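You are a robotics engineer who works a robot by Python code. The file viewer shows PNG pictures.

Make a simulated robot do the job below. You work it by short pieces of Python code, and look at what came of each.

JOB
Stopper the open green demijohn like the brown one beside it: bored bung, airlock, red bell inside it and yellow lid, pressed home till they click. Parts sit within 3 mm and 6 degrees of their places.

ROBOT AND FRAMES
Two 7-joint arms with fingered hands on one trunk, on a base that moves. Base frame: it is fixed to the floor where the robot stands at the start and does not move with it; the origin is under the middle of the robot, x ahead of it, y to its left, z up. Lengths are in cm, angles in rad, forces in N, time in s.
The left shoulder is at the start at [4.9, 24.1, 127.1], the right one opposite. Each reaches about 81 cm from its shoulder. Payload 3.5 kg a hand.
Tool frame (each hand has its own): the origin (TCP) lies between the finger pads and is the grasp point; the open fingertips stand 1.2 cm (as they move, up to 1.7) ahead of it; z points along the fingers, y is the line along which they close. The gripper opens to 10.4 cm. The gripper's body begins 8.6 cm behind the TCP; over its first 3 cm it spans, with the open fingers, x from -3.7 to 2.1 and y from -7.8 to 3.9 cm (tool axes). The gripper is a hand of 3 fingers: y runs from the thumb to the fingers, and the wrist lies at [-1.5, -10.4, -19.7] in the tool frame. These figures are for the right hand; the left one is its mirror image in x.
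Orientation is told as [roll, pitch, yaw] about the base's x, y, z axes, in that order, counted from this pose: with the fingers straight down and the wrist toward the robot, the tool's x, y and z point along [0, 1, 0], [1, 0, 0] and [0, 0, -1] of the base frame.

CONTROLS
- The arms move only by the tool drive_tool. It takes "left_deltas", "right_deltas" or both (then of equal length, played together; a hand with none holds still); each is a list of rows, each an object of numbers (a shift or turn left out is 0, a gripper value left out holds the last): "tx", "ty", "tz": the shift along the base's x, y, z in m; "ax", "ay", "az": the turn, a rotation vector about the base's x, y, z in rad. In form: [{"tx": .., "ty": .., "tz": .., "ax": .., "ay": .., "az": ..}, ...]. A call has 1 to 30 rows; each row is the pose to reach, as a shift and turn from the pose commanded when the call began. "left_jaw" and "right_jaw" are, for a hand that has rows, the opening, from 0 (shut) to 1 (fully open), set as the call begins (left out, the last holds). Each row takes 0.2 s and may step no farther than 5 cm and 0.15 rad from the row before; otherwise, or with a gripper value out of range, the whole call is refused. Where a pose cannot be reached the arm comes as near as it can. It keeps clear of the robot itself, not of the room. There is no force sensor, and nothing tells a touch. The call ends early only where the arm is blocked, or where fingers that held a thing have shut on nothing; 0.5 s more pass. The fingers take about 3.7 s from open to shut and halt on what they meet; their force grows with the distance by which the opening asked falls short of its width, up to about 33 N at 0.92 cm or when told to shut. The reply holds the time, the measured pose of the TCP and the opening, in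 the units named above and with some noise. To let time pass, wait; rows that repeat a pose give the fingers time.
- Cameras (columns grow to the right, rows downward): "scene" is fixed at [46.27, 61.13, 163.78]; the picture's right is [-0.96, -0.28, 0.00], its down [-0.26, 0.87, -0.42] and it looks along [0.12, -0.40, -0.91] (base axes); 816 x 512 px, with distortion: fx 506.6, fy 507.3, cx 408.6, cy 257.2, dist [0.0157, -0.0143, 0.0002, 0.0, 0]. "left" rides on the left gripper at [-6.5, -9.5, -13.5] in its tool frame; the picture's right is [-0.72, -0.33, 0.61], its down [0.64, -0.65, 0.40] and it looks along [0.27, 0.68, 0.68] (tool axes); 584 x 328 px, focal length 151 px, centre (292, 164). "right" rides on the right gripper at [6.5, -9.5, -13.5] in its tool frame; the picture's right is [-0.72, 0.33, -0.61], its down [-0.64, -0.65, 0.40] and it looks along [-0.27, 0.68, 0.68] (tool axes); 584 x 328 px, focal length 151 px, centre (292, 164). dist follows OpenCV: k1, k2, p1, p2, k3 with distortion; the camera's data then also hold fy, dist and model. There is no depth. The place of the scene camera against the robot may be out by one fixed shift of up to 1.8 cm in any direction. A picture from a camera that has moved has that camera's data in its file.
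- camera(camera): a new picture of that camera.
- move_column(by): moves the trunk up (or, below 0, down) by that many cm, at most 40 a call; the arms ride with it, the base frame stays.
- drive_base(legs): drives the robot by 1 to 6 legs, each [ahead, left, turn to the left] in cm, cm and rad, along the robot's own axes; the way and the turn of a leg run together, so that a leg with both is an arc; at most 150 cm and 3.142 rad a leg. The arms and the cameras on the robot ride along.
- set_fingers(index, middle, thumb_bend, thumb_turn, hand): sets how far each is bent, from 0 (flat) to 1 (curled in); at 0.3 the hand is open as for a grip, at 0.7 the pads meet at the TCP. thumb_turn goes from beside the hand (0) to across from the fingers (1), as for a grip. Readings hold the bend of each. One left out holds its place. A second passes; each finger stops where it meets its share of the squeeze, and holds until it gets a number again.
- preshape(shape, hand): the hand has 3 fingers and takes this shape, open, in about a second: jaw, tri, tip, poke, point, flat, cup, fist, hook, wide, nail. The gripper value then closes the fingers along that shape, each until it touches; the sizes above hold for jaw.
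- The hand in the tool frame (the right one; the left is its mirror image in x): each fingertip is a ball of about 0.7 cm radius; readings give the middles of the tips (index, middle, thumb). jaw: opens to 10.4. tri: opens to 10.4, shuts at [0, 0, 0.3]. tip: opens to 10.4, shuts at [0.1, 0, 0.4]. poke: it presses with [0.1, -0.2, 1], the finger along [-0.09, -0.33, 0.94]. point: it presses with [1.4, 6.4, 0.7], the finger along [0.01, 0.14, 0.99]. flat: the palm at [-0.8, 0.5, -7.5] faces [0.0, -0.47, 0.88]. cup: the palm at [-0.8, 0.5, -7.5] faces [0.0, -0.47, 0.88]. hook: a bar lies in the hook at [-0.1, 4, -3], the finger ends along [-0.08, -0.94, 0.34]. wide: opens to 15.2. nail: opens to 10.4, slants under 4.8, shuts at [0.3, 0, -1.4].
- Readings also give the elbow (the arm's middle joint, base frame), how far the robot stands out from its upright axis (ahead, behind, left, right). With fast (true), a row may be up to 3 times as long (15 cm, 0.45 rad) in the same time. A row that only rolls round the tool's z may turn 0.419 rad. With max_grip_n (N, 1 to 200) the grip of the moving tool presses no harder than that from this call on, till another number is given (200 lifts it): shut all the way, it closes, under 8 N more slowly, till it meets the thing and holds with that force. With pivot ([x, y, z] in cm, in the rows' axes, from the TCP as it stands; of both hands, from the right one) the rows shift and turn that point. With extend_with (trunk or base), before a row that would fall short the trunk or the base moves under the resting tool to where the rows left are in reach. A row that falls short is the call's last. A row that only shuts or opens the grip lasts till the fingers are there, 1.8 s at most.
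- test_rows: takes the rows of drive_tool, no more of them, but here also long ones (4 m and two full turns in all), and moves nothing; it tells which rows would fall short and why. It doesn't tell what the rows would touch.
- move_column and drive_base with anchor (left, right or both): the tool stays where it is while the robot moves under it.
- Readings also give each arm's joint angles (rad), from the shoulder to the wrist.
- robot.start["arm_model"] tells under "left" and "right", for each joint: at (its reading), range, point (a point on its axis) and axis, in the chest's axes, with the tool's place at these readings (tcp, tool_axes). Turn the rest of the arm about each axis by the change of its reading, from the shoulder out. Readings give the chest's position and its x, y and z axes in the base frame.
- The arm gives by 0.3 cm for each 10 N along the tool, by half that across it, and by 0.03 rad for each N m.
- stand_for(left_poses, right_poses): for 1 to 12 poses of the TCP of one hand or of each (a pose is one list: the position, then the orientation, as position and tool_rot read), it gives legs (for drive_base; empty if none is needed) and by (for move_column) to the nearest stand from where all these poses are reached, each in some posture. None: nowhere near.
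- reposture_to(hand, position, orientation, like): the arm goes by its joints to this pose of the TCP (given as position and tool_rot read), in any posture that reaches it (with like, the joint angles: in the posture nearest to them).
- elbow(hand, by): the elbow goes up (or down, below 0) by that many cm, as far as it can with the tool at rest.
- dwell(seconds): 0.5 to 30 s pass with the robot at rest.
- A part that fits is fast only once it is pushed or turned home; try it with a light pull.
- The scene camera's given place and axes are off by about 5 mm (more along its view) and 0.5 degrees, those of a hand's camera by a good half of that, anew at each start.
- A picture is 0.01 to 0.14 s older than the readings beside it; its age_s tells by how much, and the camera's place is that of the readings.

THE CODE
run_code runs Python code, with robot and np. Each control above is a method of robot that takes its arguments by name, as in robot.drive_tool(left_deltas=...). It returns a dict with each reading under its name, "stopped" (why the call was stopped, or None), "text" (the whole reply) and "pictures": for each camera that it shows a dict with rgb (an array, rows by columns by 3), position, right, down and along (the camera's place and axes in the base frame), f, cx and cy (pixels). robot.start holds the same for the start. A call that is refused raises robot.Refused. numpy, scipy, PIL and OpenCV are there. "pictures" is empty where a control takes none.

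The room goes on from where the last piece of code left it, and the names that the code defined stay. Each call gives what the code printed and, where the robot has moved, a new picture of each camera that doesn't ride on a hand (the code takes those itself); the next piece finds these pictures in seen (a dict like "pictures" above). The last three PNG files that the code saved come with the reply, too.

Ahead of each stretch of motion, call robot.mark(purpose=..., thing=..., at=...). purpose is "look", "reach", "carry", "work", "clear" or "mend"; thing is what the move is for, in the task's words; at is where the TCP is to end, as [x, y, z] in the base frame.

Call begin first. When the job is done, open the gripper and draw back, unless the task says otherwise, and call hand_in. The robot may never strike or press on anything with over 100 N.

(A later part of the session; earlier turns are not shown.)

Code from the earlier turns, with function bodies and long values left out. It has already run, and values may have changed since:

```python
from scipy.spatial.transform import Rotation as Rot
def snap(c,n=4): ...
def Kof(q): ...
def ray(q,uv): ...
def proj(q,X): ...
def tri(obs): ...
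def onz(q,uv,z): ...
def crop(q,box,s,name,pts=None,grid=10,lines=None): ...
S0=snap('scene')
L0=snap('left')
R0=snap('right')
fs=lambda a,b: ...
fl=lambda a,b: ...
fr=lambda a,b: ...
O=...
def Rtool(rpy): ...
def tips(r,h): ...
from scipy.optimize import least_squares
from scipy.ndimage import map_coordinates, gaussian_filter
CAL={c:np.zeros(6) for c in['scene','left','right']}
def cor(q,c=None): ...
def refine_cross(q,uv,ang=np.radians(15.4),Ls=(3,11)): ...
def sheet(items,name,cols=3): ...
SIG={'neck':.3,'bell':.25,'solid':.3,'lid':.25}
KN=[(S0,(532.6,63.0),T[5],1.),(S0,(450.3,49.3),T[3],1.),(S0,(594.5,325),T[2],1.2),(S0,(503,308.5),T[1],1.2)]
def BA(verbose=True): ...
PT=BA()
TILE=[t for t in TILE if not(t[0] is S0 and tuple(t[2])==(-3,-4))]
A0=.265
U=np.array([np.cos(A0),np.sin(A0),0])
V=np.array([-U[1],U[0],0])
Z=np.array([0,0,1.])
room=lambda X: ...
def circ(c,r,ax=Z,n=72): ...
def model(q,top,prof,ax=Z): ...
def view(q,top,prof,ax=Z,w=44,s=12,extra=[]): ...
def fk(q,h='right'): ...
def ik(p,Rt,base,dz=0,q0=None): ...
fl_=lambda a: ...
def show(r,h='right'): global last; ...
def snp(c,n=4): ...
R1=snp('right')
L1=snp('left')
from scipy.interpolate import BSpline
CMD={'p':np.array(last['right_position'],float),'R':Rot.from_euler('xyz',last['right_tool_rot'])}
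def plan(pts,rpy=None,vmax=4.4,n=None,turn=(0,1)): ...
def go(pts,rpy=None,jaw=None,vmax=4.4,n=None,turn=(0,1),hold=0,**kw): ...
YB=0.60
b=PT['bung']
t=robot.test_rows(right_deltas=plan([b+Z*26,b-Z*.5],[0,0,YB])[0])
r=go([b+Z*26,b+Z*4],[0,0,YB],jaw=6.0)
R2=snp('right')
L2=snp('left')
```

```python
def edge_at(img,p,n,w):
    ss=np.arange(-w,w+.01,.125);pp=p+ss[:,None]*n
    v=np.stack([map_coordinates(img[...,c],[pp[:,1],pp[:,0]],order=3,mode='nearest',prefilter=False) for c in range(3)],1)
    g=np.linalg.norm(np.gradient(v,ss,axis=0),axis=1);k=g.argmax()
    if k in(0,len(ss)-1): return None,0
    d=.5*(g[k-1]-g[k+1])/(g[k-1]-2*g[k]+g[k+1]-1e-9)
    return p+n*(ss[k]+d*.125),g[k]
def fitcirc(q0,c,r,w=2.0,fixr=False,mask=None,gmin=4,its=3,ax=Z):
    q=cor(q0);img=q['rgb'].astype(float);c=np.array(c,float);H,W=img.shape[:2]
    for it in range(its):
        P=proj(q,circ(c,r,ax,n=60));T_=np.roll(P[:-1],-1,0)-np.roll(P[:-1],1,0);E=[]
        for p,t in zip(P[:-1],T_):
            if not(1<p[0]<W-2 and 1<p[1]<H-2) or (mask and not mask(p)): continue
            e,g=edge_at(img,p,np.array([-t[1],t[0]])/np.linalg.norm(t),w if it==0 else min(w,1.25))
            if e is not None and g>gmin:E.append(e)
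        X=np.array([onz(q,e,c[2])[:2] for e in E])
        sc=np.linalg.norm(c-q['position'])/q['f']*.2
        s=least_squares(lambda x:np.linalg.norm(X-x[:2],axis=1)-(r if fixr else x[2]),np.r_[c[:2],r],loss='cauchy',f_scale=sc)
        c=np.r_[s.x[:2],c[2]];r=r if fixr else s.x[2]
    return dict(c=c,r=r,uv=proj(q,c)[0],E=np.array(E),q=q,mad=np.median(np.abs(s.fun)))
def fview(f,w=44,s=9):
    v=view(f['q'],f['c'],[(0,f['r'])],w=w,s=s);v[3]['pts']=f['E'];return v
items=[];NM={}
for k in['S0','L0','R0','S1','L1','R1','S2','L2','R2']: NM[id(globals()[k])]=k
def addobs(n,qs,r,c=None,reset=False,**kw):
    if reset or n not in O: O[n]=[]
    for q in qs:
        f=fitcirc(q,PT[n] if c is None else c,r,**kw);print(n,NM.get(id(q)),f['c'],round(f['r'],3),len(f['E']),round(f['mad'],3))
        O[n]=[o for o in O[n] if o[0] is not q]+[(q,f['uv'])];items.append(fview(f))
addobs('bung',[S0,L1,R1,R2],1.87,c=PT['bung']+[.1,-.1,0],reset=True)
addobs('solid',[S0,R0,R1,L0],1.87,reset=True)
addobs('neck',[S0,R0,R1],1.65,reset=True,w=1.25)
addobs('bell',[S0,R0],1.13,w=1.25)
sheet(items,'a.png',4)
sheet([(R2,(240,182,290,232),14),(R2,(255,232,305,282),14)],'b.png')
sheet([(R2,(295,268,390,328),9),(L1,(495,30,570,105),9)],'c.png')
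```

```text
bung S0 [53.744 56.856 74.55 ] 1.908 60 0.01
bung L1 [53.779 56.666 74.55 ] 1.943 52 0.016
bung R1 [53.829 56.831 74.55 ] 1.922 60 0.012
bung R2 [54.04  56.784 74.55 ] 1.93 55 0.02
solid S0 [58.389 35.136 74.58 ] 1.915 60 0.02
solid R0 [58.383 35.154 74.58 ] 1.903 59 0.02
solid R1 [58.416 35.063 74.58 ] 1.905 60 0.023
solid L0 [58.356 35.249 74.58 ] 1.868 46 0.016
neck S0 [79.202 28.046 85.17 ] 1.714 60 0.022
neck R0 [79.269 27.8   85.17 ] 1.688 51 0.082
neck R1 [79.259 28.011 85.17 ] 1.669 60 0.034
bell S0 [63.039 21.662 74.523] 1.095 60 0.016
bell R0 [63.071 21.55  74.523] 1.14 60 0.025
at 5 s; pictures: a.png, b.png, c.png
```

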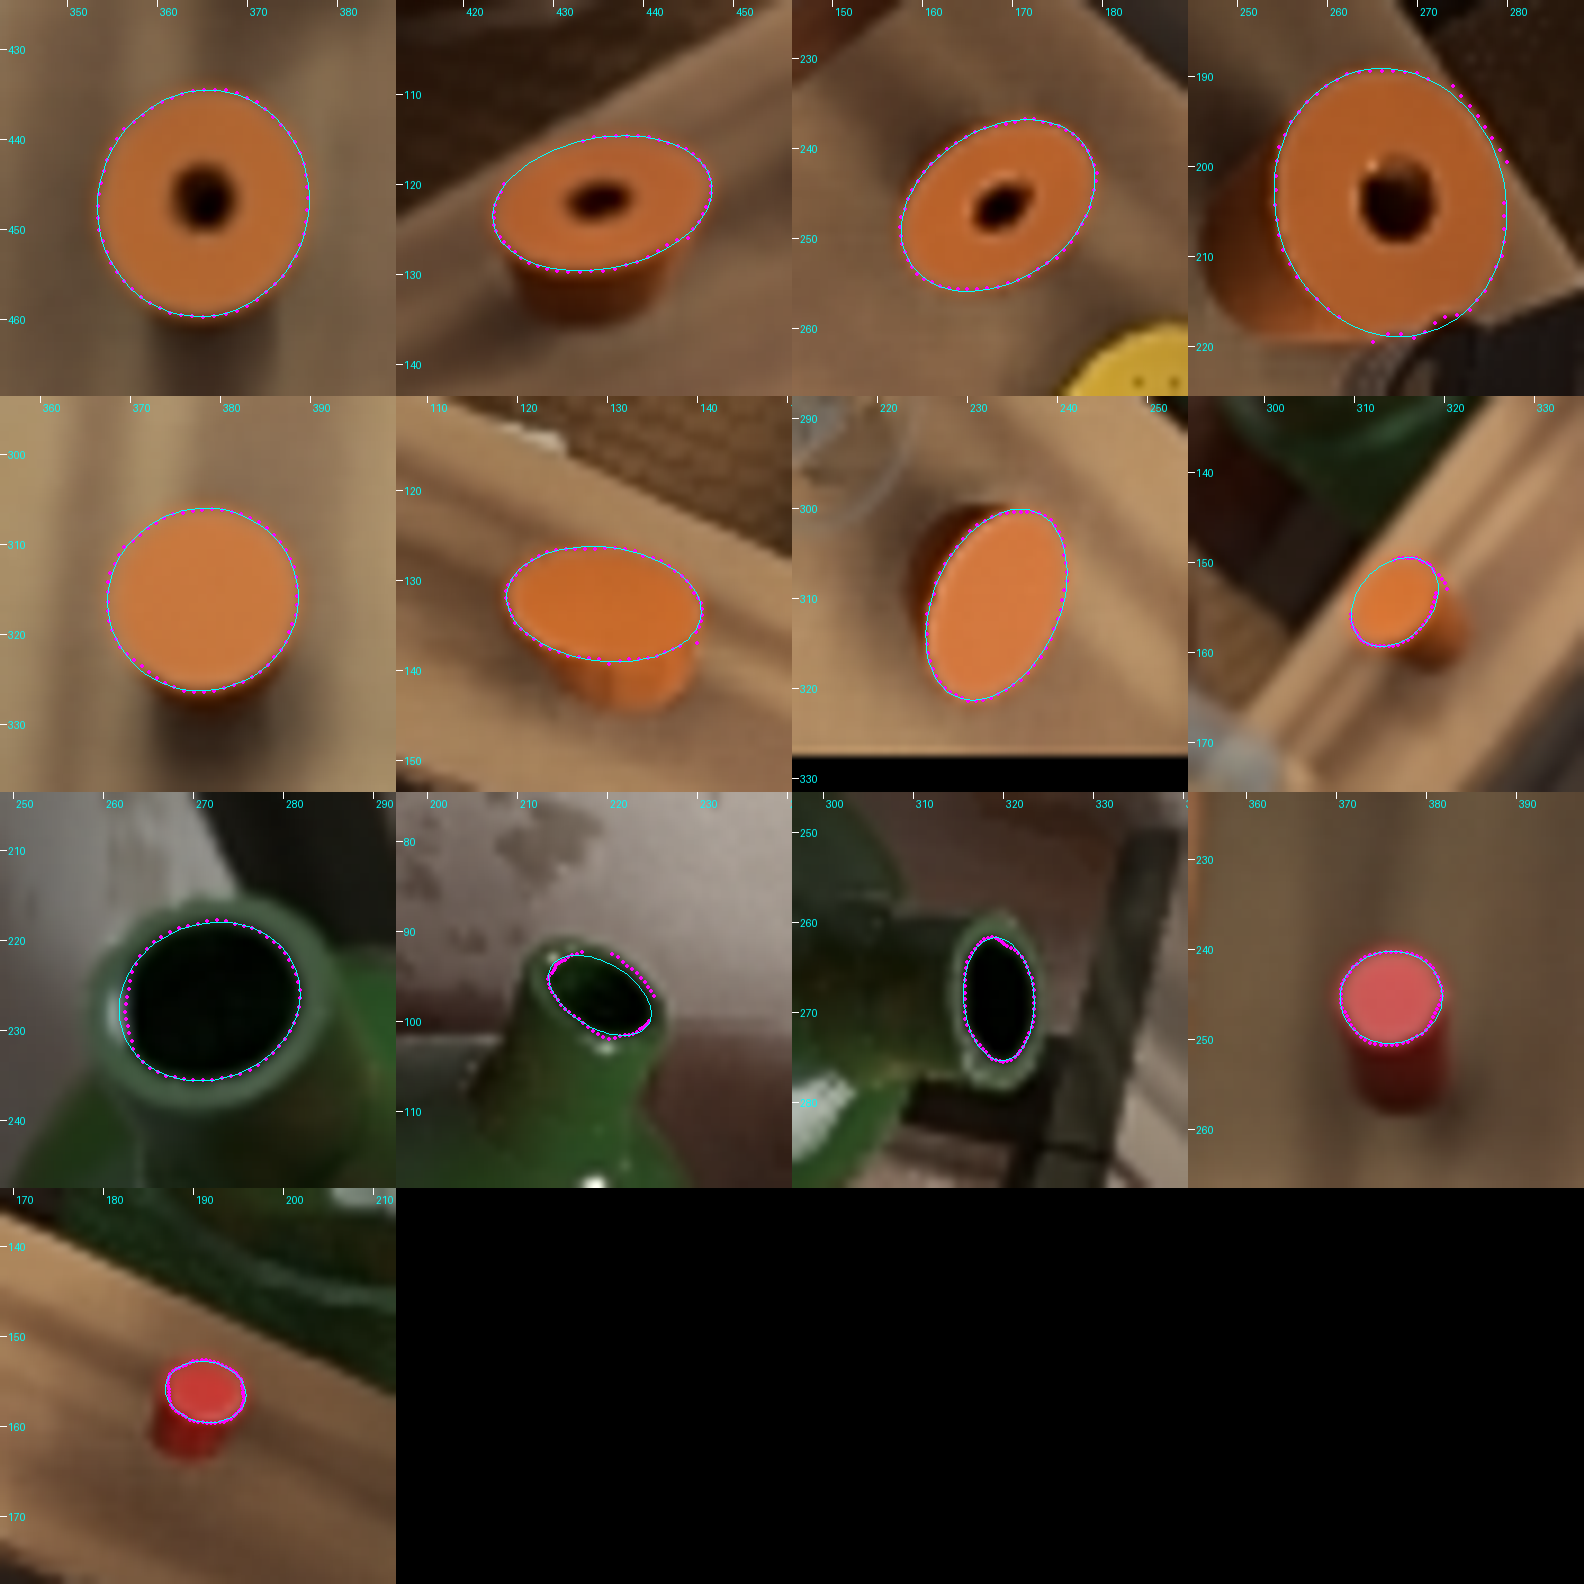

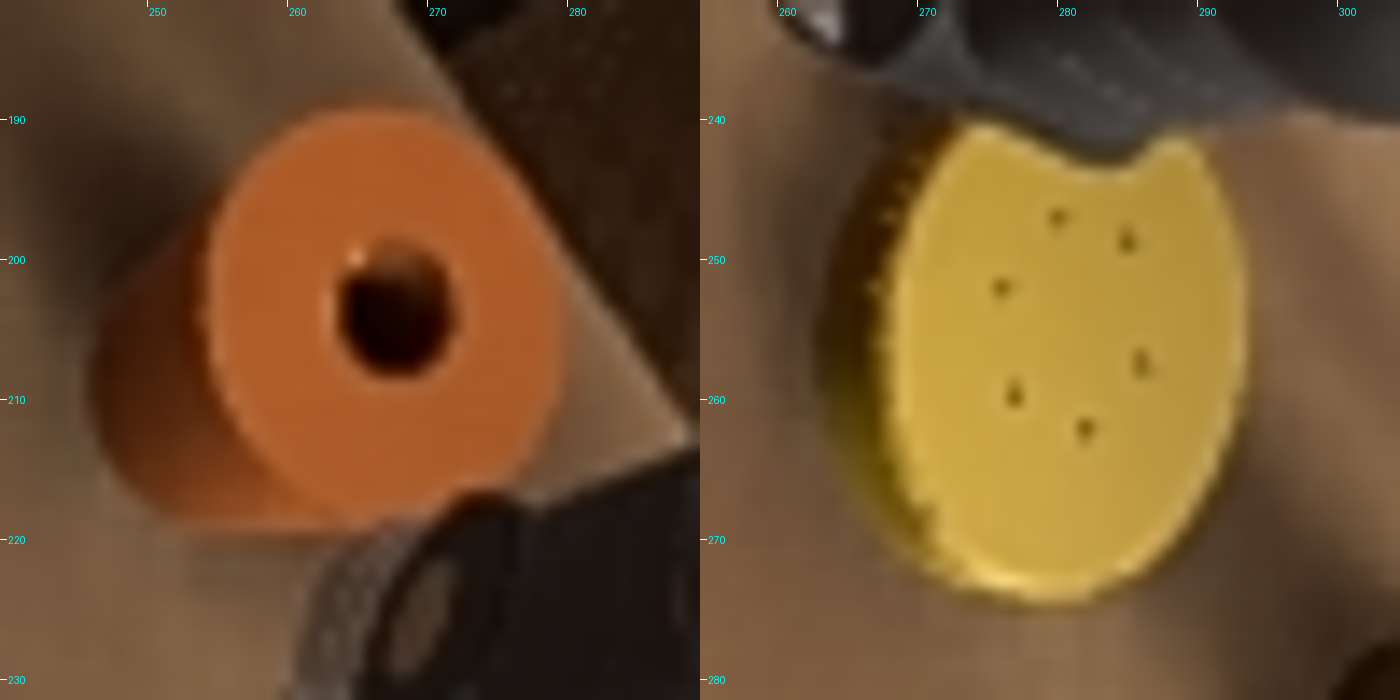

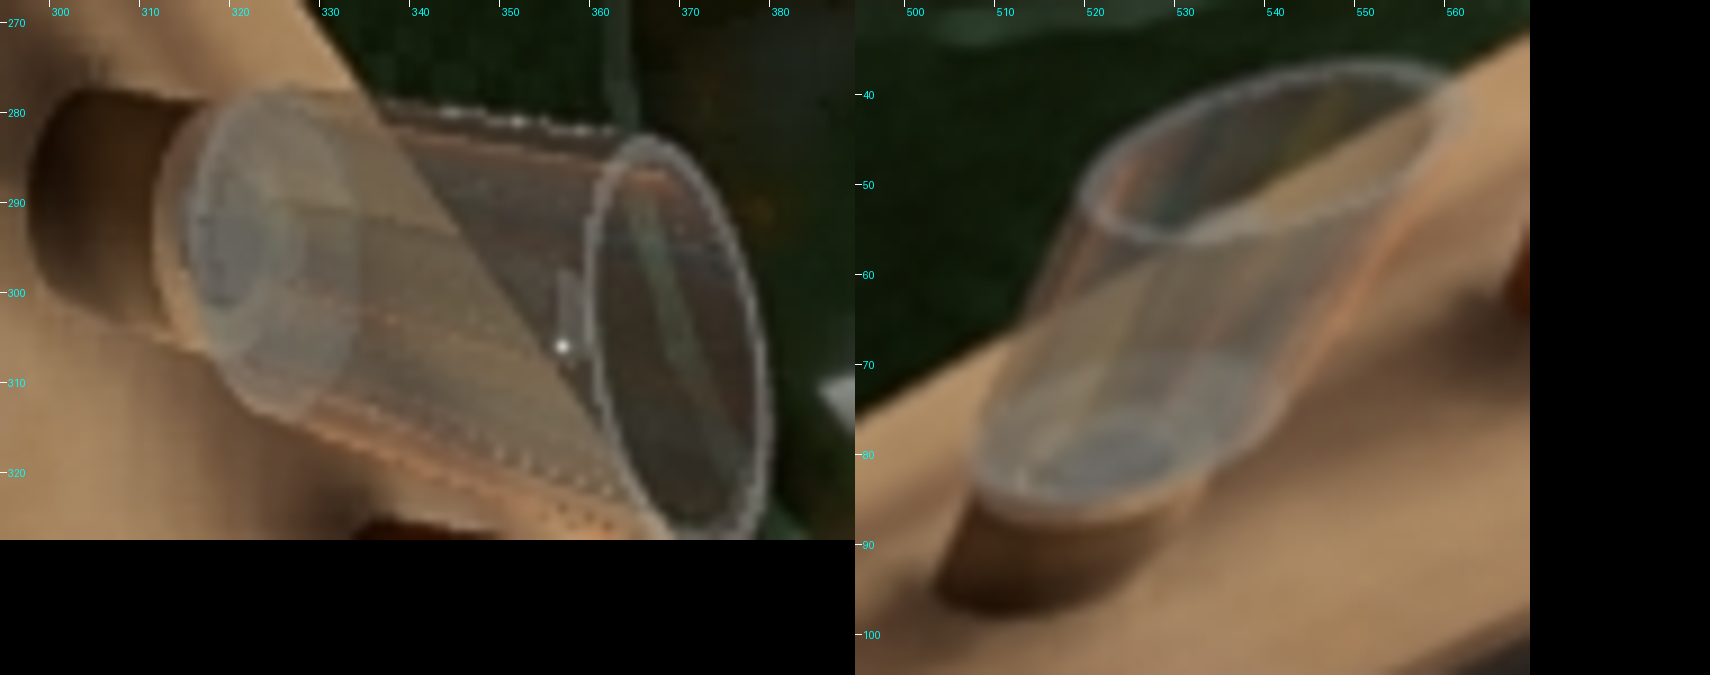

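```python
O['neck']=[(S0,O['neck'][0][1]),(R0,fr(1314,584)),(R1,O['neck'][2][1]),(L0,fl(289,121))]
O['lid']=[o for o in O['lid'] if o[0] is not R2]+[(R2,(281.0,254.4))]
SIG.update(bung=.15,solid=.15,neck=.25)
for q,F in[(R1,[(331,748)]),(R2,[(533,855)]),(L1,[(1436,635),(1707,545),(1381,917),(1168,948)])]:
    for a_,b_ in F:
        u0=np.array((a_/3-.5,b_/3-.5));u=refine_cross(cor(q),u0,Ls=(2,7));X=onz(cor(q),u,0)-(25.27,4.75,0)
        ij=np.round([X@U/30,X@V/30]);print(q['cam'],(u-u0).round(2),ij,X-30*(ij[0]*U+ij[1]*V))
        if q is not R1: TILE.append((q,u,ij))
from scipy.sparse import lil_matrix
def BA(st_=.06,sr_=.002,quiet=()):
    names=list(O);cams=list(CAL)
    pics={id(q):q for n in names for q,_ in O[n] if q['cam']!='scene'};pid={k:i for i,k in enumerate(pics)};n0=22+3*len(names)
    x0=np.r_[np.concatenate([CAL[c] for c in cams]),25.3,4.75,A0,30,np.concatenate([tri([(cor(q),u) for q,u in O[n]])[0] for n in names]),np.zeros(6*len(pics))]
    def res(x):
        C={c:x[6*i:6*i+6] for i,c in enumerate(cams)};t=x[18:22];P=x[22:n0].reshape(-1,3);D=x[n0:].reshape(-1,6);r=[];cache={}
        def cq(q):
            if id(q) not in cache: cache[id(q)]=cor(q,C[q['cam']]+(D[pid[id(q)]] if id(q) in pid else 0))
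            return cache[id(q)]
        for c in cams: r+=list(C[c][:3]/(1.0 if c=='scene' else .25))+list(C[c][3:]/(.007 if c=='scene' else .005))
        r+=list((D/np.r_[[st_]*3,[sr_]*3]).ravel())+[(t[3]-30)/.02]
        u=np.array([np.cos(t[2]),np.sin(t[2])]);v=np.array([-u[1],u[0]])
        for q,uv,ij in TILE: r+=list((proj(cq(q),np.r_[t[:2]+t[3]*(ij[0]*u+ij[1]*v),0])[0]-uv)/.2)
        for n,X in zip(names,P):
            for q,uv in O[n]: r+=list((proj(cq(q),X)[0]-uv)/SIG.get(n,.8))
        for q,uv,X,s in KN: r+=list((proj(cq(q),X)[0]-uv)/s)
        return np.array(r)
    s=least_squares(res,x0,loss='soft_l1',x_scale='jac',f_scale=1.5,max_nfev=25);x=s.x
    sd=np.sqrt(np.diag(np.linalg.inv(s.jac.T@s.jac)))
    for i,c in enumerate(cams): CAL[c]=x[6*i:6*i+6];print(c,CAL[c][:3],np.degrees(CAL[c][3:]),'sd',sd[6*i:6*i+3])
    print(x[18:22],'rms',np.sqrt(np.mean(s.fun**2)))
    for k,d in zip(pics,x[n0:].reshape(-1,6)): print(' ',NM.get(k),d[:3].round(2),np.degrees(d[3:]).round(2))
    for k,(n,X) in enumerate(zip(names,x[22:n0].reshape(-1,3))):
        PT[n]=X
        if n in SIG: print(n,X,sd[22+3*k:25+3*k].round(2),[(NM.get(id(q)),(onz(cor(q),uv,X[2])-X)[:2].round(2).tolist()) for q,uv in O[n]])
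BA()
```

```text
right [-0.1 -0.5] [1. 2.] [-0.05   0.125  0.   ]
right [-0.44 -0.54] [1. 1.] [0.218 0.059 0.   ]
left [-1.04  0.1 ] [1. 1.] [-0.018 -0.064  0.   ]
left [-0.01  0.38] [ 1. -0.] [-0.082 -0.138  0.   ]
left [-0.61  0.61] [0. 2.] [-0.003  0.055  0.   ]
left [-0.24  0.17] [0. 3.] [0.037 0.116 0.   ]
scene [0.721 0.775 1.19 ] [-0.075  0.306  0.186] sd [0.12  0.093 0.135]
left [-0.202 -0.151  0.229] [-0.055  0.229 -0.283] sd [0.118 0.111 0.111]
right [ 0.354 -0.098  0.387] [-0.01  -0.152 -0.186] sd [0.095 0.115 0.112]
[25.307  4.769  0.265 30.002] rms 0.447984342506016
  R0 [ 0.03 -0.02  0.03] [0.01 0.01 0.03]
  R1 [0.   0.01 0.01] [ 0.03  0.   -0.04]
  L0 [-0.01 -0.   -0.01] [0.05 0.05 0.03]
  R2 [-0.01 -0.   -0.02] [-0.04 -0.04 -0.02]
  L1 [-0.   -0.01  0.02] [-0.06 -0.01 -0.07]
neck [79.223 28.048 85.155] [0.11 0.15 0.13] [('S0', [0.01, -0.02]), ('R0', [-0.17, -0.0]), ('R1', [-0.03, 0.01]), ('L0', [0.03, 0.11])]
bell [63.075 21.628 74.519] [0.1  0.13 0.15] [('L0', [0.07, 0.02]), ('S0', [-0.02, 0.03]), ('R0', [-0.05, -0.01])]
solid [58.376 35.166 74.674] [0.09 0.11 0.11] [('S0', [0.02, -0.0]), ('R0', [-0.07, -0.0]), ('R1', [-0.05, 0.0]), ('L0', [-0.04, 0.09])]
lid [54.249 49.893 72.326] [0.1  0.11 0.12] [('S0', [0.02, -0.02]), ('L0', [-0.01, -0.17]), ('R0', [-0.08, 0.01]), ('R2', [0.03, 0.02])]
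bung [53.763 56.867 74.753] [0.11 0.11 0.14] [('S0', [-0.01, 0.01]), ('L1', [-0.03, -0.04]), ('R1', [-0.01, 0.03]), ('R2', [0.04, -0.0])]
at 5 s; pictures: none, as the robot has not moved
```

```python
items=[]
addobs('brownbung',[L1,R0],1.9,reset=True,fixr=True)
addobs('brownbung',[S0],1.9,fixr=True,mask=lambda p:(p[0]-245)+(p[1]-370)>-3)
X,e=tri([(cor(q),u) for q,u in O['brownbung']]);print(X,e);PT['brownbung']=X
pb=[(0,1.9),(0,.62),(3.4,1.52)]
sheet([view(cor(q),X,[(0,1.9),(1.4,1.75),(1.4,2.3)]) for q in(L1,R0,R1)]+[view(cor(q),PT['bung'],pb) for q in(L1,R2)]+[view(cor(R0),PT['solid'],pb)],'a.png')
O['airtop']=[(S0,(372.3,355.0)),(R0,(75.5,93.5)),(L1,(540.0,46.3)),(R2,(369.3,305.5))]
X,e=tri([(cor(q),u) for q,u in O['airtop']]);print(X,e);PT['airtop']=X
pa=[(0,1.8),(6.2,1.75),(1.5,.5),(6.9,1.5),(9.5,1.5)]
sheet([view(cor(R2),X,pa,w=90,s=8),view(cor(L1),X,pa,w=72,s=10),view(cor(S0),X,pa,w=40,s=18),view(cor(R1),X,pa,w=40,s=18)],'b.png',2)
```

```text
brownbung L1 [73.217 52.215 86.756] 1.9 56 0.057
brownbung R0 [73.122 52.208 86.756] 1.9 48 0.042
brownbung S0 [73.187 52.263 86.756] 1.9 32 0.013
[73.171 52.243 86.755] [array([-0.1,  0.2]), array([ 0.1, -0.1]), array([ 0.2, -0.1])]
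[56.396 43.512 80.807] [array([ 0.2, -0.2]), array([ 0.5, -0.7]), array([0.1, 1. ]), array([0.2, 0.5])]
at 5 s; pictures: a.png, b.png
```

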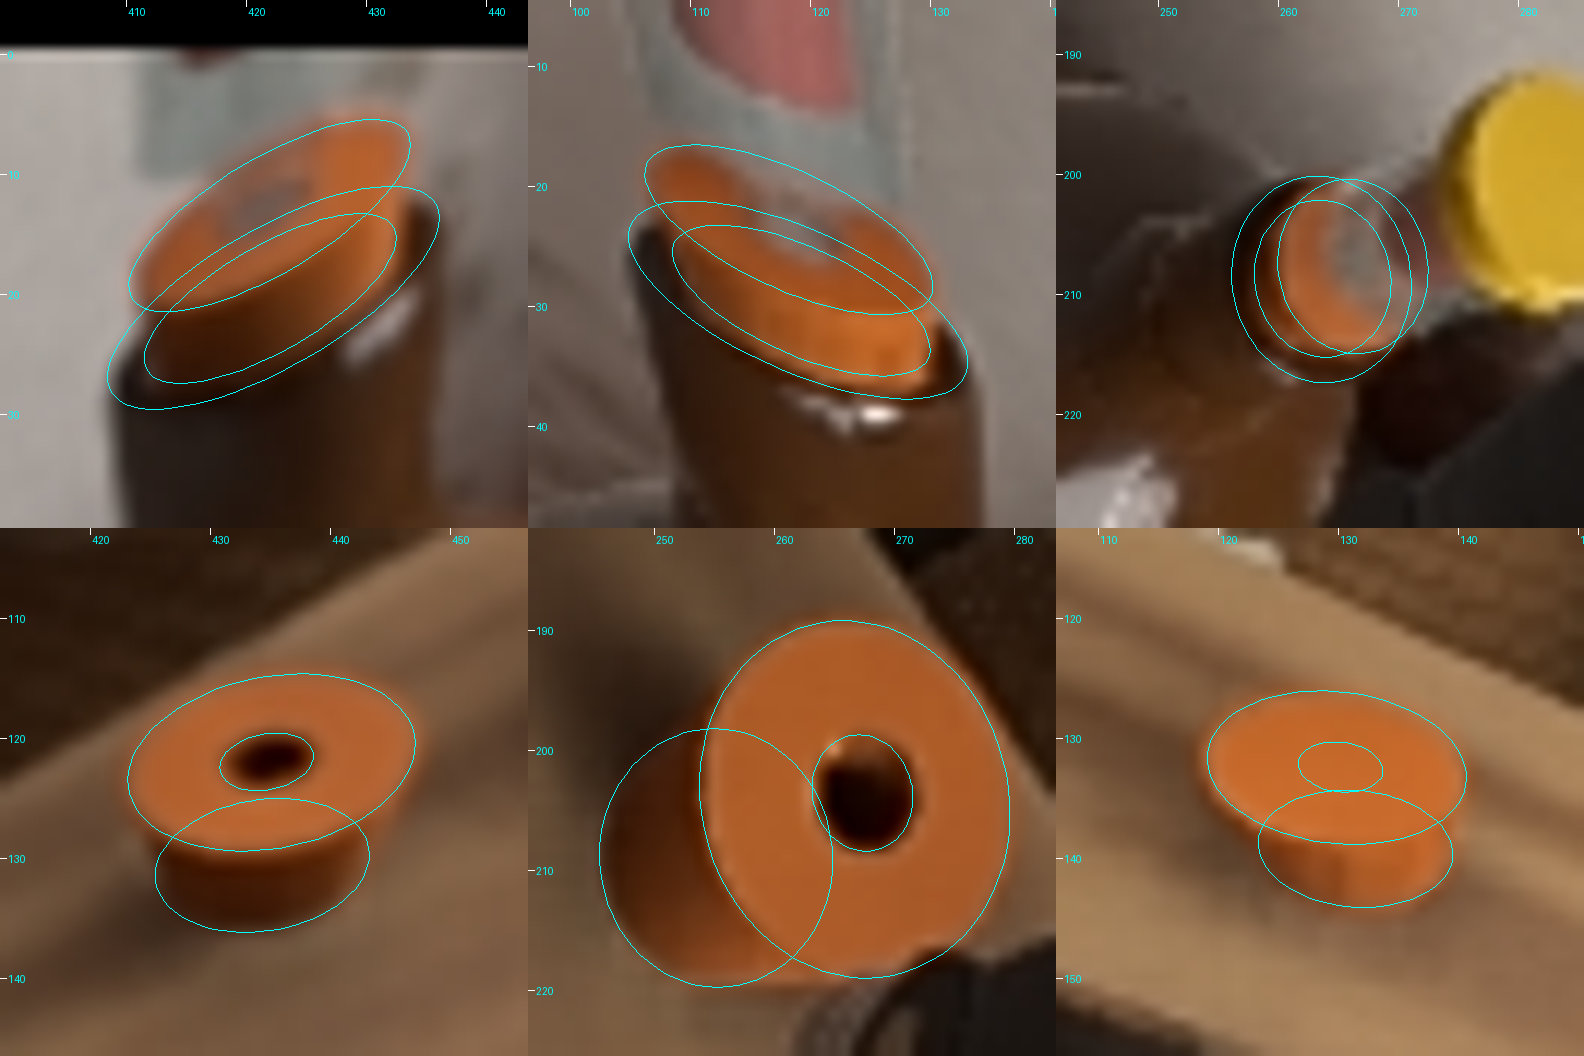

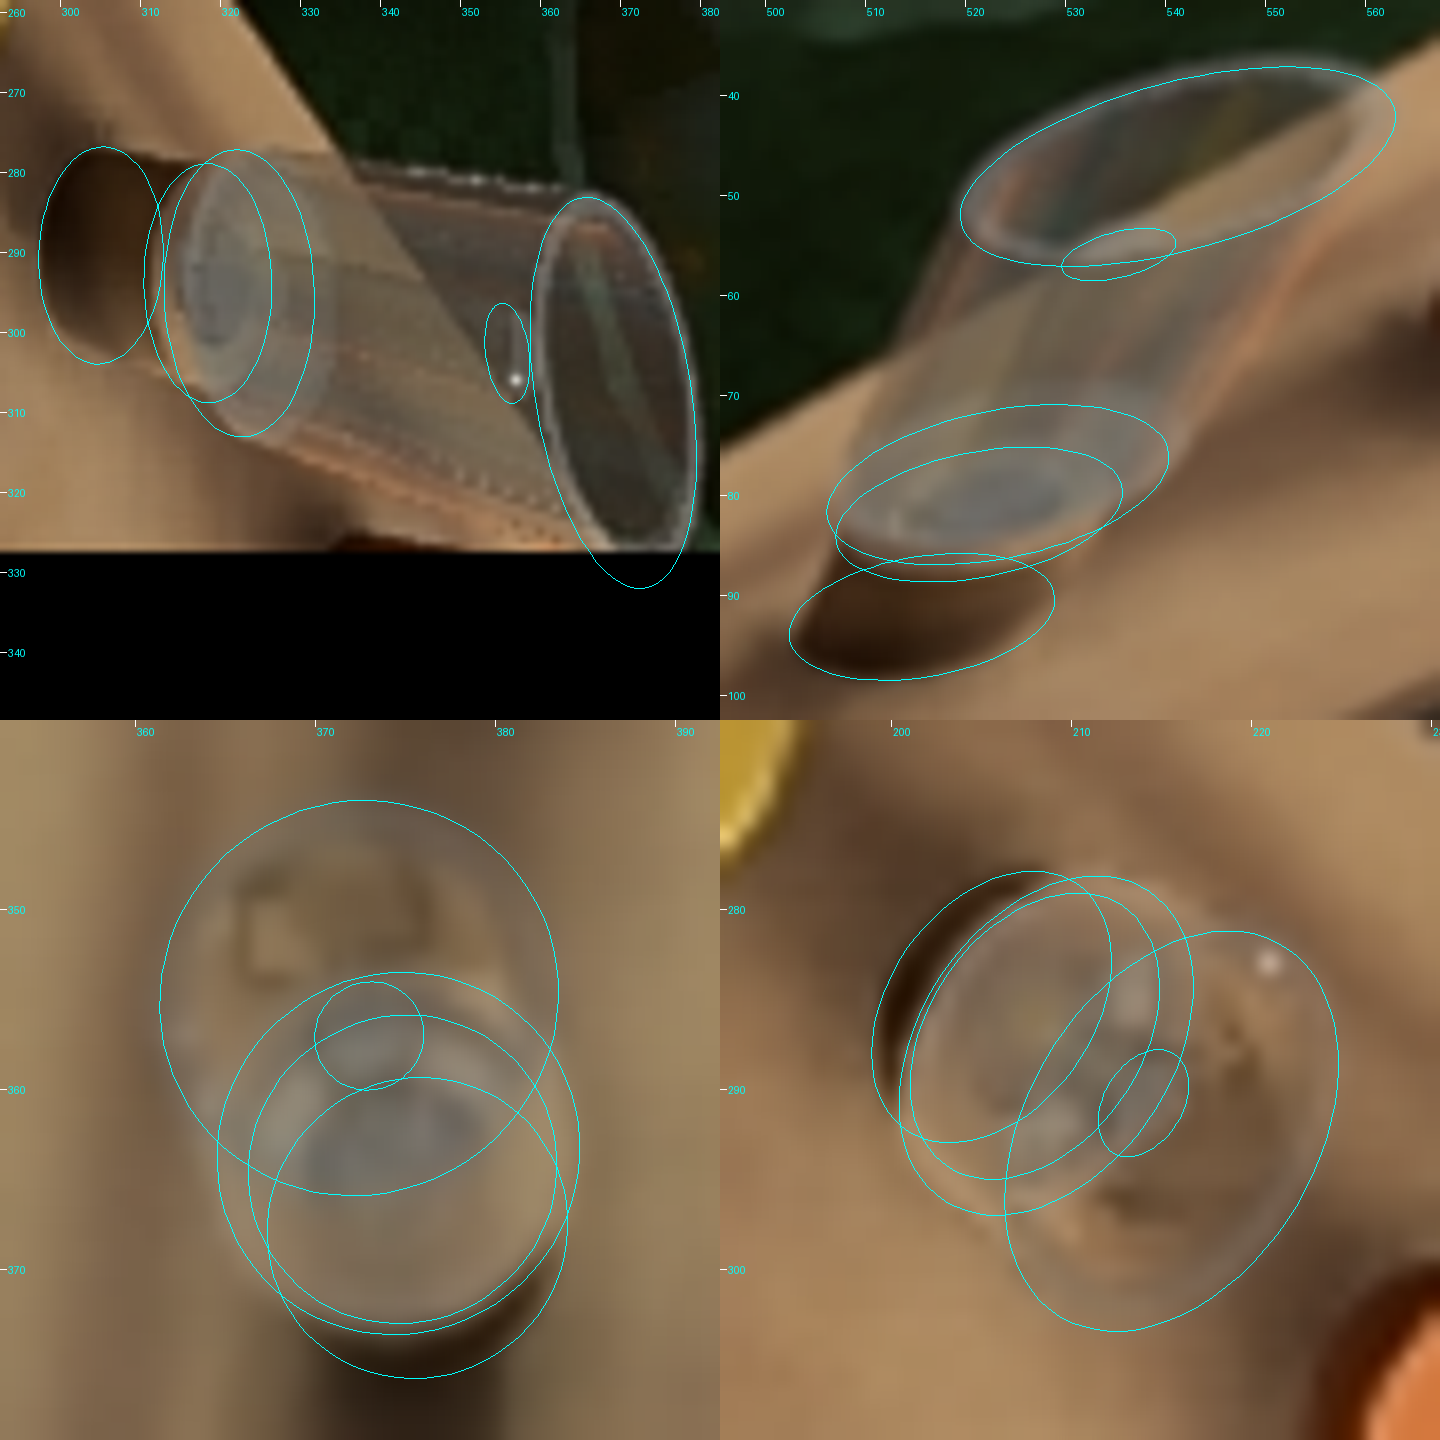

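```python
r=go([[53.64,56.96,74.45]],n=3)
def grip(jaw,n=1,**kw):
    r=robot.drive_tool(right_deltas=[{'tx':0.}]*n,right_jaw=float(jaw/10.4),**kw);show(r)
    print(' meas-cmd',(np.array(r['right_position'])-CMD['p']).round(2));return r
r=grip(0,max_grip_n=25)
cnt=[2]
def shots(cs='RLS',n=4):
    cnt[0]+=1;out=[]
    for c in cs:
        q=snp({'R':'right','L':'left','S':'scene'}[c],n);k=c+str(cnt[0]);globals()[k]=q;NM[id(q)]=k;out.append(q)
    print('shots',cnt[0]);return out
Rq,Lq,Sq=shots()
sheet([view(cor(q),PT['bung'],pb,w=80,s=9) for q in(Rq,Lq)],'a.png')
```

```text
stopped None t 6.3 pos [53.75, 56.83, 74.46] rot [-0.003, 0.001, 0.598] open 6.13
 tips [[0.6, 3.73, 0.44], [-1.08, 3.67, 0.41], [-0.04, -3.79, 0.3]] bend [0.47, 0.47, 0.46, 1.0] 
 q [0.792, -0.094, -1.595, 1.089, 0.084, -1.084, 1.429] elbow [48.99, 24.09, 104.52] base [19.52, 30.41, 0.437] chest [21.85, 31.65, 127.28]
 rows 3 meas-cmd [ 0.11 -0.13  0.01] [-0.003 -0.001 -0.002]
stopped None t 8.4 pos [53.74, 56.83, 74.45] rot [-0.003, 0.001, 0.596] open 2.62
 tips [[0.57, 1.87, 0.38], [-1.21, 1.9, 0.48], [-0.04, -2.3, 0.27]] bend [0.61, 0.61, 0.58, 1.0] 
 q [0.792, -0.094, -1.597, 1.091, 0.084, -1.084, 1.431] elbow [48.99, 24.09, 104.52] base [19.52, 30.41, 0.437] chest [21.85, 31.66, 127.27]
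 meas-cmd [ 0.1  -0.13  0.  ]
shots 3
at 8 s; pictures: scene, a.png
```

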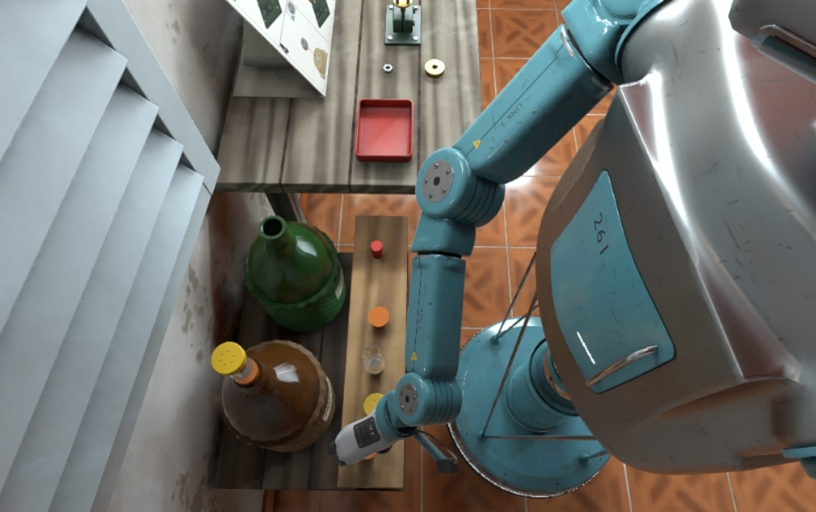

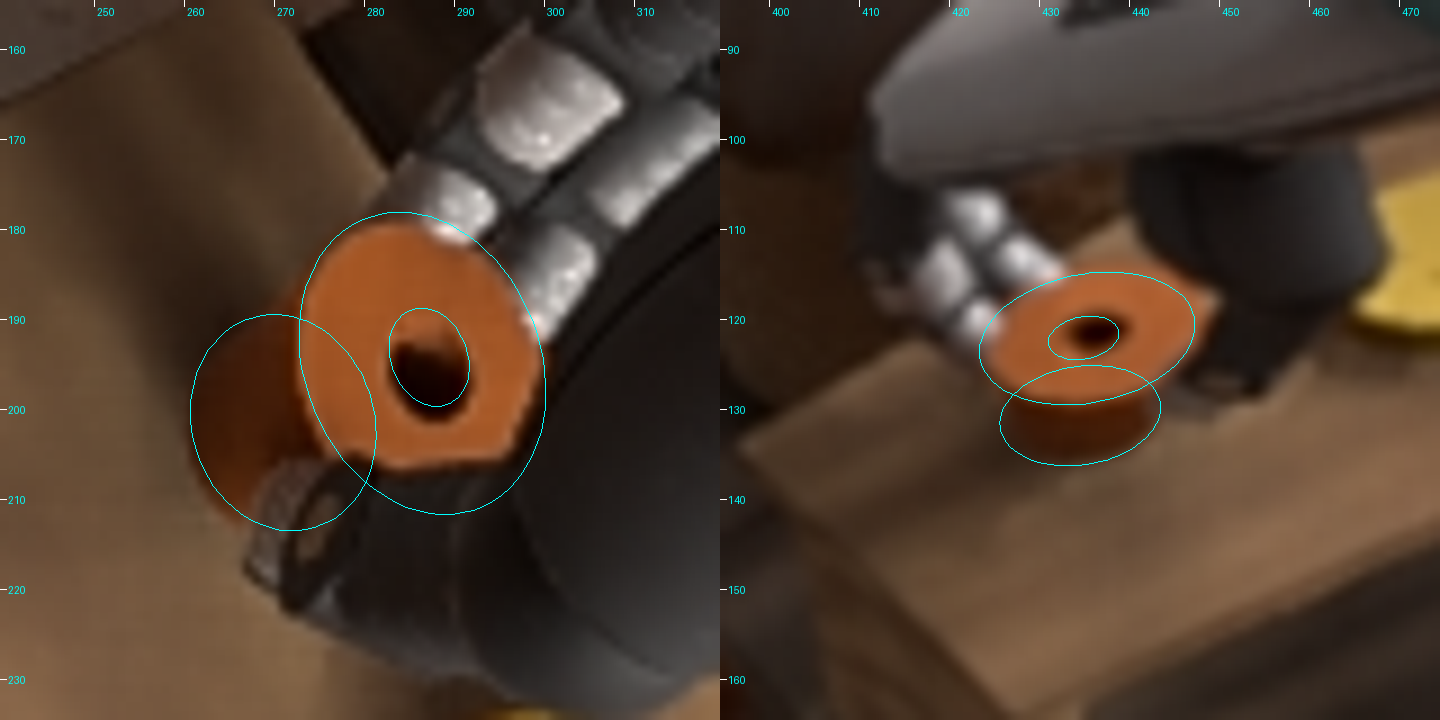

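```python
YN=1.45
def tcp_for(obj,off,yaw=YN): return np.array(obj)-Rtool([0,0,yaw])@np.array(off)
N=PT['neck'].copy()
hov=tcp_for(N+Z*(3.4+1.3),[-.15,-.2,-.3]);print(hov)
path=[CMD['p']+Z*16,[64,33,93],hov+Z*3.5,hov]
rows,X,_=plan(path,[0,0,YN],turn=(.1,.75));print(X.round(1))
t=robot.test_rows(right_deltas=rows);print(t['text'])
if 'every row' in t['text']:
    robot.mark(purpose='carry',thing='bored bung',at=fl_(hov-Z*3.1))
    r=go(path,[0,0,YN],turn=(.1,.75))
    Rq,Lq,Sq=shots()
    def inhand(off,r=None):
        r=r or last;return np.array(r['right_position'])+Rtool(r['right_tool_rot'])@np.array(off)
    B=inhand([-.15,-.2,-.3])
    sheet([view(cor(q),B,pb,w=80,s=9,extra=model(cor(q),N,[(0,1.7),(0,2.35)])) for q in(Rq,Sq)],'a.png')
    crop(cor(Rq),(0,0,584,328),3,'b.png',grid=50)
```

```text
[79.098 28.264 89.555]
[[53.6 57.  75.1]
 [53.7 56.9 76.9]
 [53.8 56.5 80. ]
 [54.3 55.4 84. ]
 [55.2 53.4 87.5]
 [56.5 50.4 90.1]
 [58.1 46.7 91.4]
 [59.8 42.9 91.9]
 [61.8 39.3 92.3]
 [64.2 35.9 92.6]
 [67.2 32.9 92.9]
 [70.8 30.9 93. ]
 [74.4 29.8 92.9]
 [77.  28.9 92.3]
 [78.6 28.4 91.1]
 [79.1 28.3 90. ]
 [79.1 28.3 89.6]]
every row is in reach
right fingertips at the last pose, as now bent (base frame): [[78.7, 30.2, 89.2], [80.5, 29.9, 89.2], [78.8, 25.9, 89.3]]
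stopped None t 12.3 pos [79.1, 28.21, 89.61] rot [0.001, -0.002, 1.445] open 2.48
 tips [[0.49, 1.89, 0.44], [-1.25, 1.96, 0.4], [-0.08, -2.31, 0.29]] bend [0.61, 0.61, 0.58, 1.0] 
 q [1.189, 0.887, -1.436, 1.314, 1.829, -0.775, -0.834] elbow [60.06, -0.64, 117.76] base [19.52, 30.41, 0.437] chest [21.86, 31.66, 127.25]
 rows 17 meas-cmd [ 0.   -0.05  0.05] [ 0.002  0.001 -0.005]
shots 4
at 12 s; pictures: scene, a.png, b.png
```

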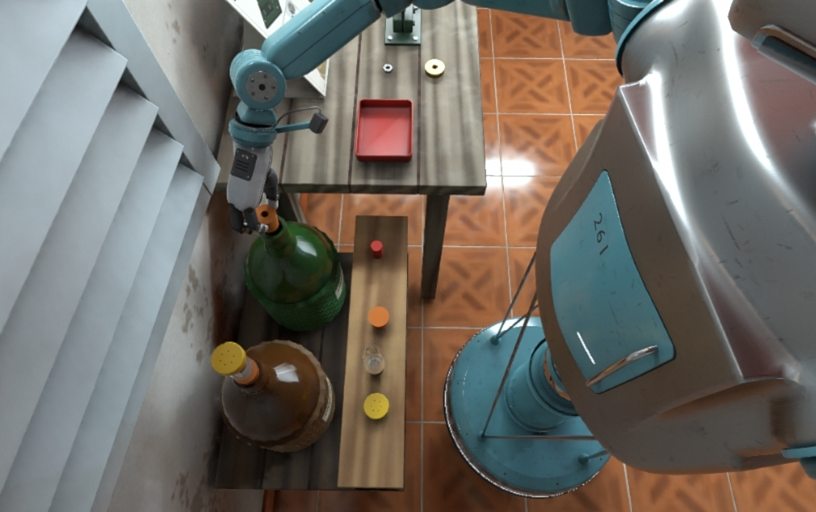

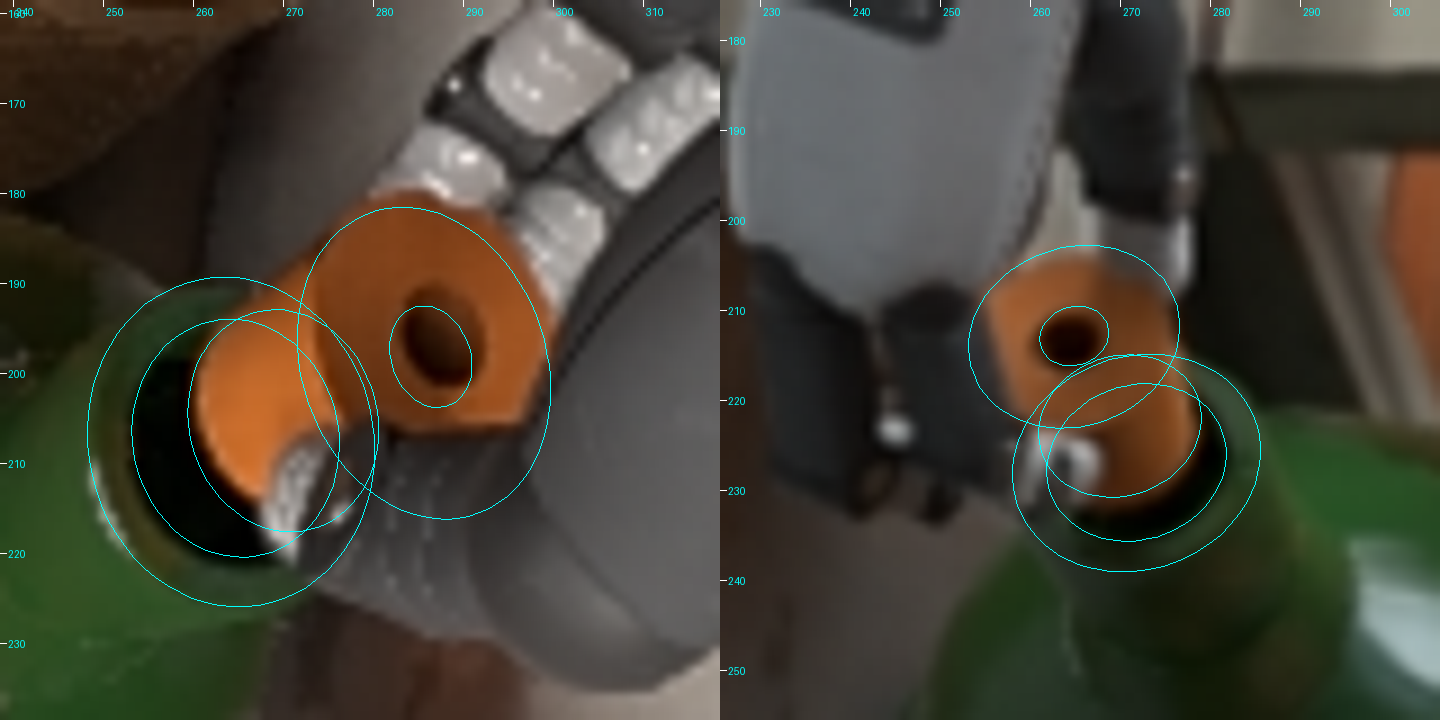

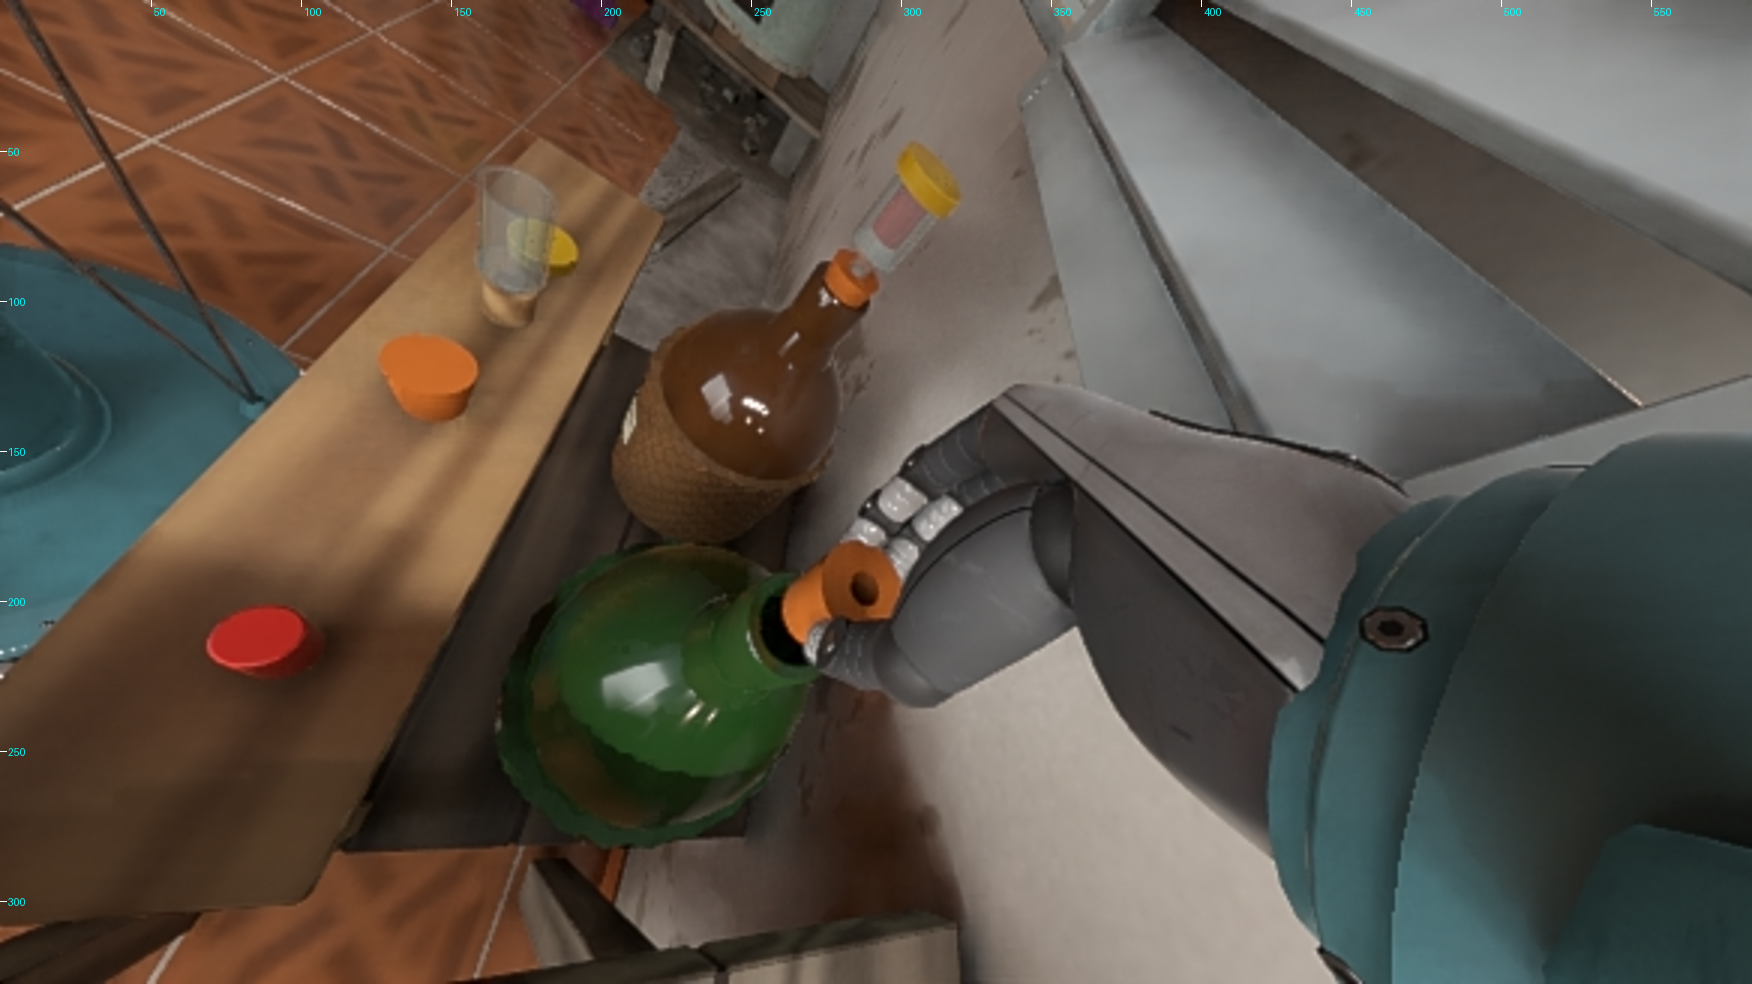

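```python
items=[]
def two(specs,c,r,its=2,**kw):
    c=np.array(c,float)
    for it in range(its):
        F=[fitcirc(q,c,r,fixr=True,mask=m,**kw) for q,m in specs]
        c,e=tri([(f['q'],f['uv']) for f in F])
    items.extend(fview(f) for f in F);return c,e
top0,_=tri([(cor(R4),(287.6,195.7)),(cor(S4),(264.4,213.5))]);print(top0,_)
top,e=two([(R4,lambda p:p[1]<203 and p[0]<298),(S4,lambda p:p[1]<210 and p[0]<267 or (p[0]>274 and 210<p[1]<215))],top0,1.91);print('top',top,e)
hole,e=two([(R4,None),(S4,None)],top0,.62,w=1.25);print('hole',hole,e)
bot,e=two([(R4,lambda p:p[0]<266 and p[1]>193),(S4,lambda p:p[0]>268 and p[1]>223)],top0-Z*3.4,1.5);print('bot',bot,e)
addobs('neck',[R4],1.7,fixr=True,mask=lambda p:p[0]<259 or (p[1]>215 and p[0]<268))
addobs('solid',[R4],1.91);addobs('bell',[R4],1.13);addobs('brownbung',[R4],1.9,fixr=True)
sheet(items,'a.png',4)
crop(R4,(265,40,330,110),14,'b.png')
print('in tool',Rtool(last['right_tool_rot']).T@(top-last['right_position']))
```

```text
[79.17  28.211 90.087] [array([-0., -0.]), array([-0., -0.])]
top [79.24  28.253 90.01 ] [array([-0.4, -0.2]), array([-0.3, -0.1])]
hole [79.256 28.253 90.019] [array([0., 0.]), array([0., 0.])]
bot [79.23  28.24  86.481] [array([-0.2, -0.1]), array([-0.1, -0.1])]
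neck R4 [79.227 27.91  85.155] 1.7 27 0.01
solid R4 [58.391 35.233 74.674] 1.896 57 0.02
bell R4 [63.002 21.756 74.519] 1.117 60 0.017
brownbung R4 [73.329 52.122 86.755] 1.9 58 0.059
in tool [-0.133  0.061 -0.4  ]
at 12 s; pictures: a.png, b.png
```

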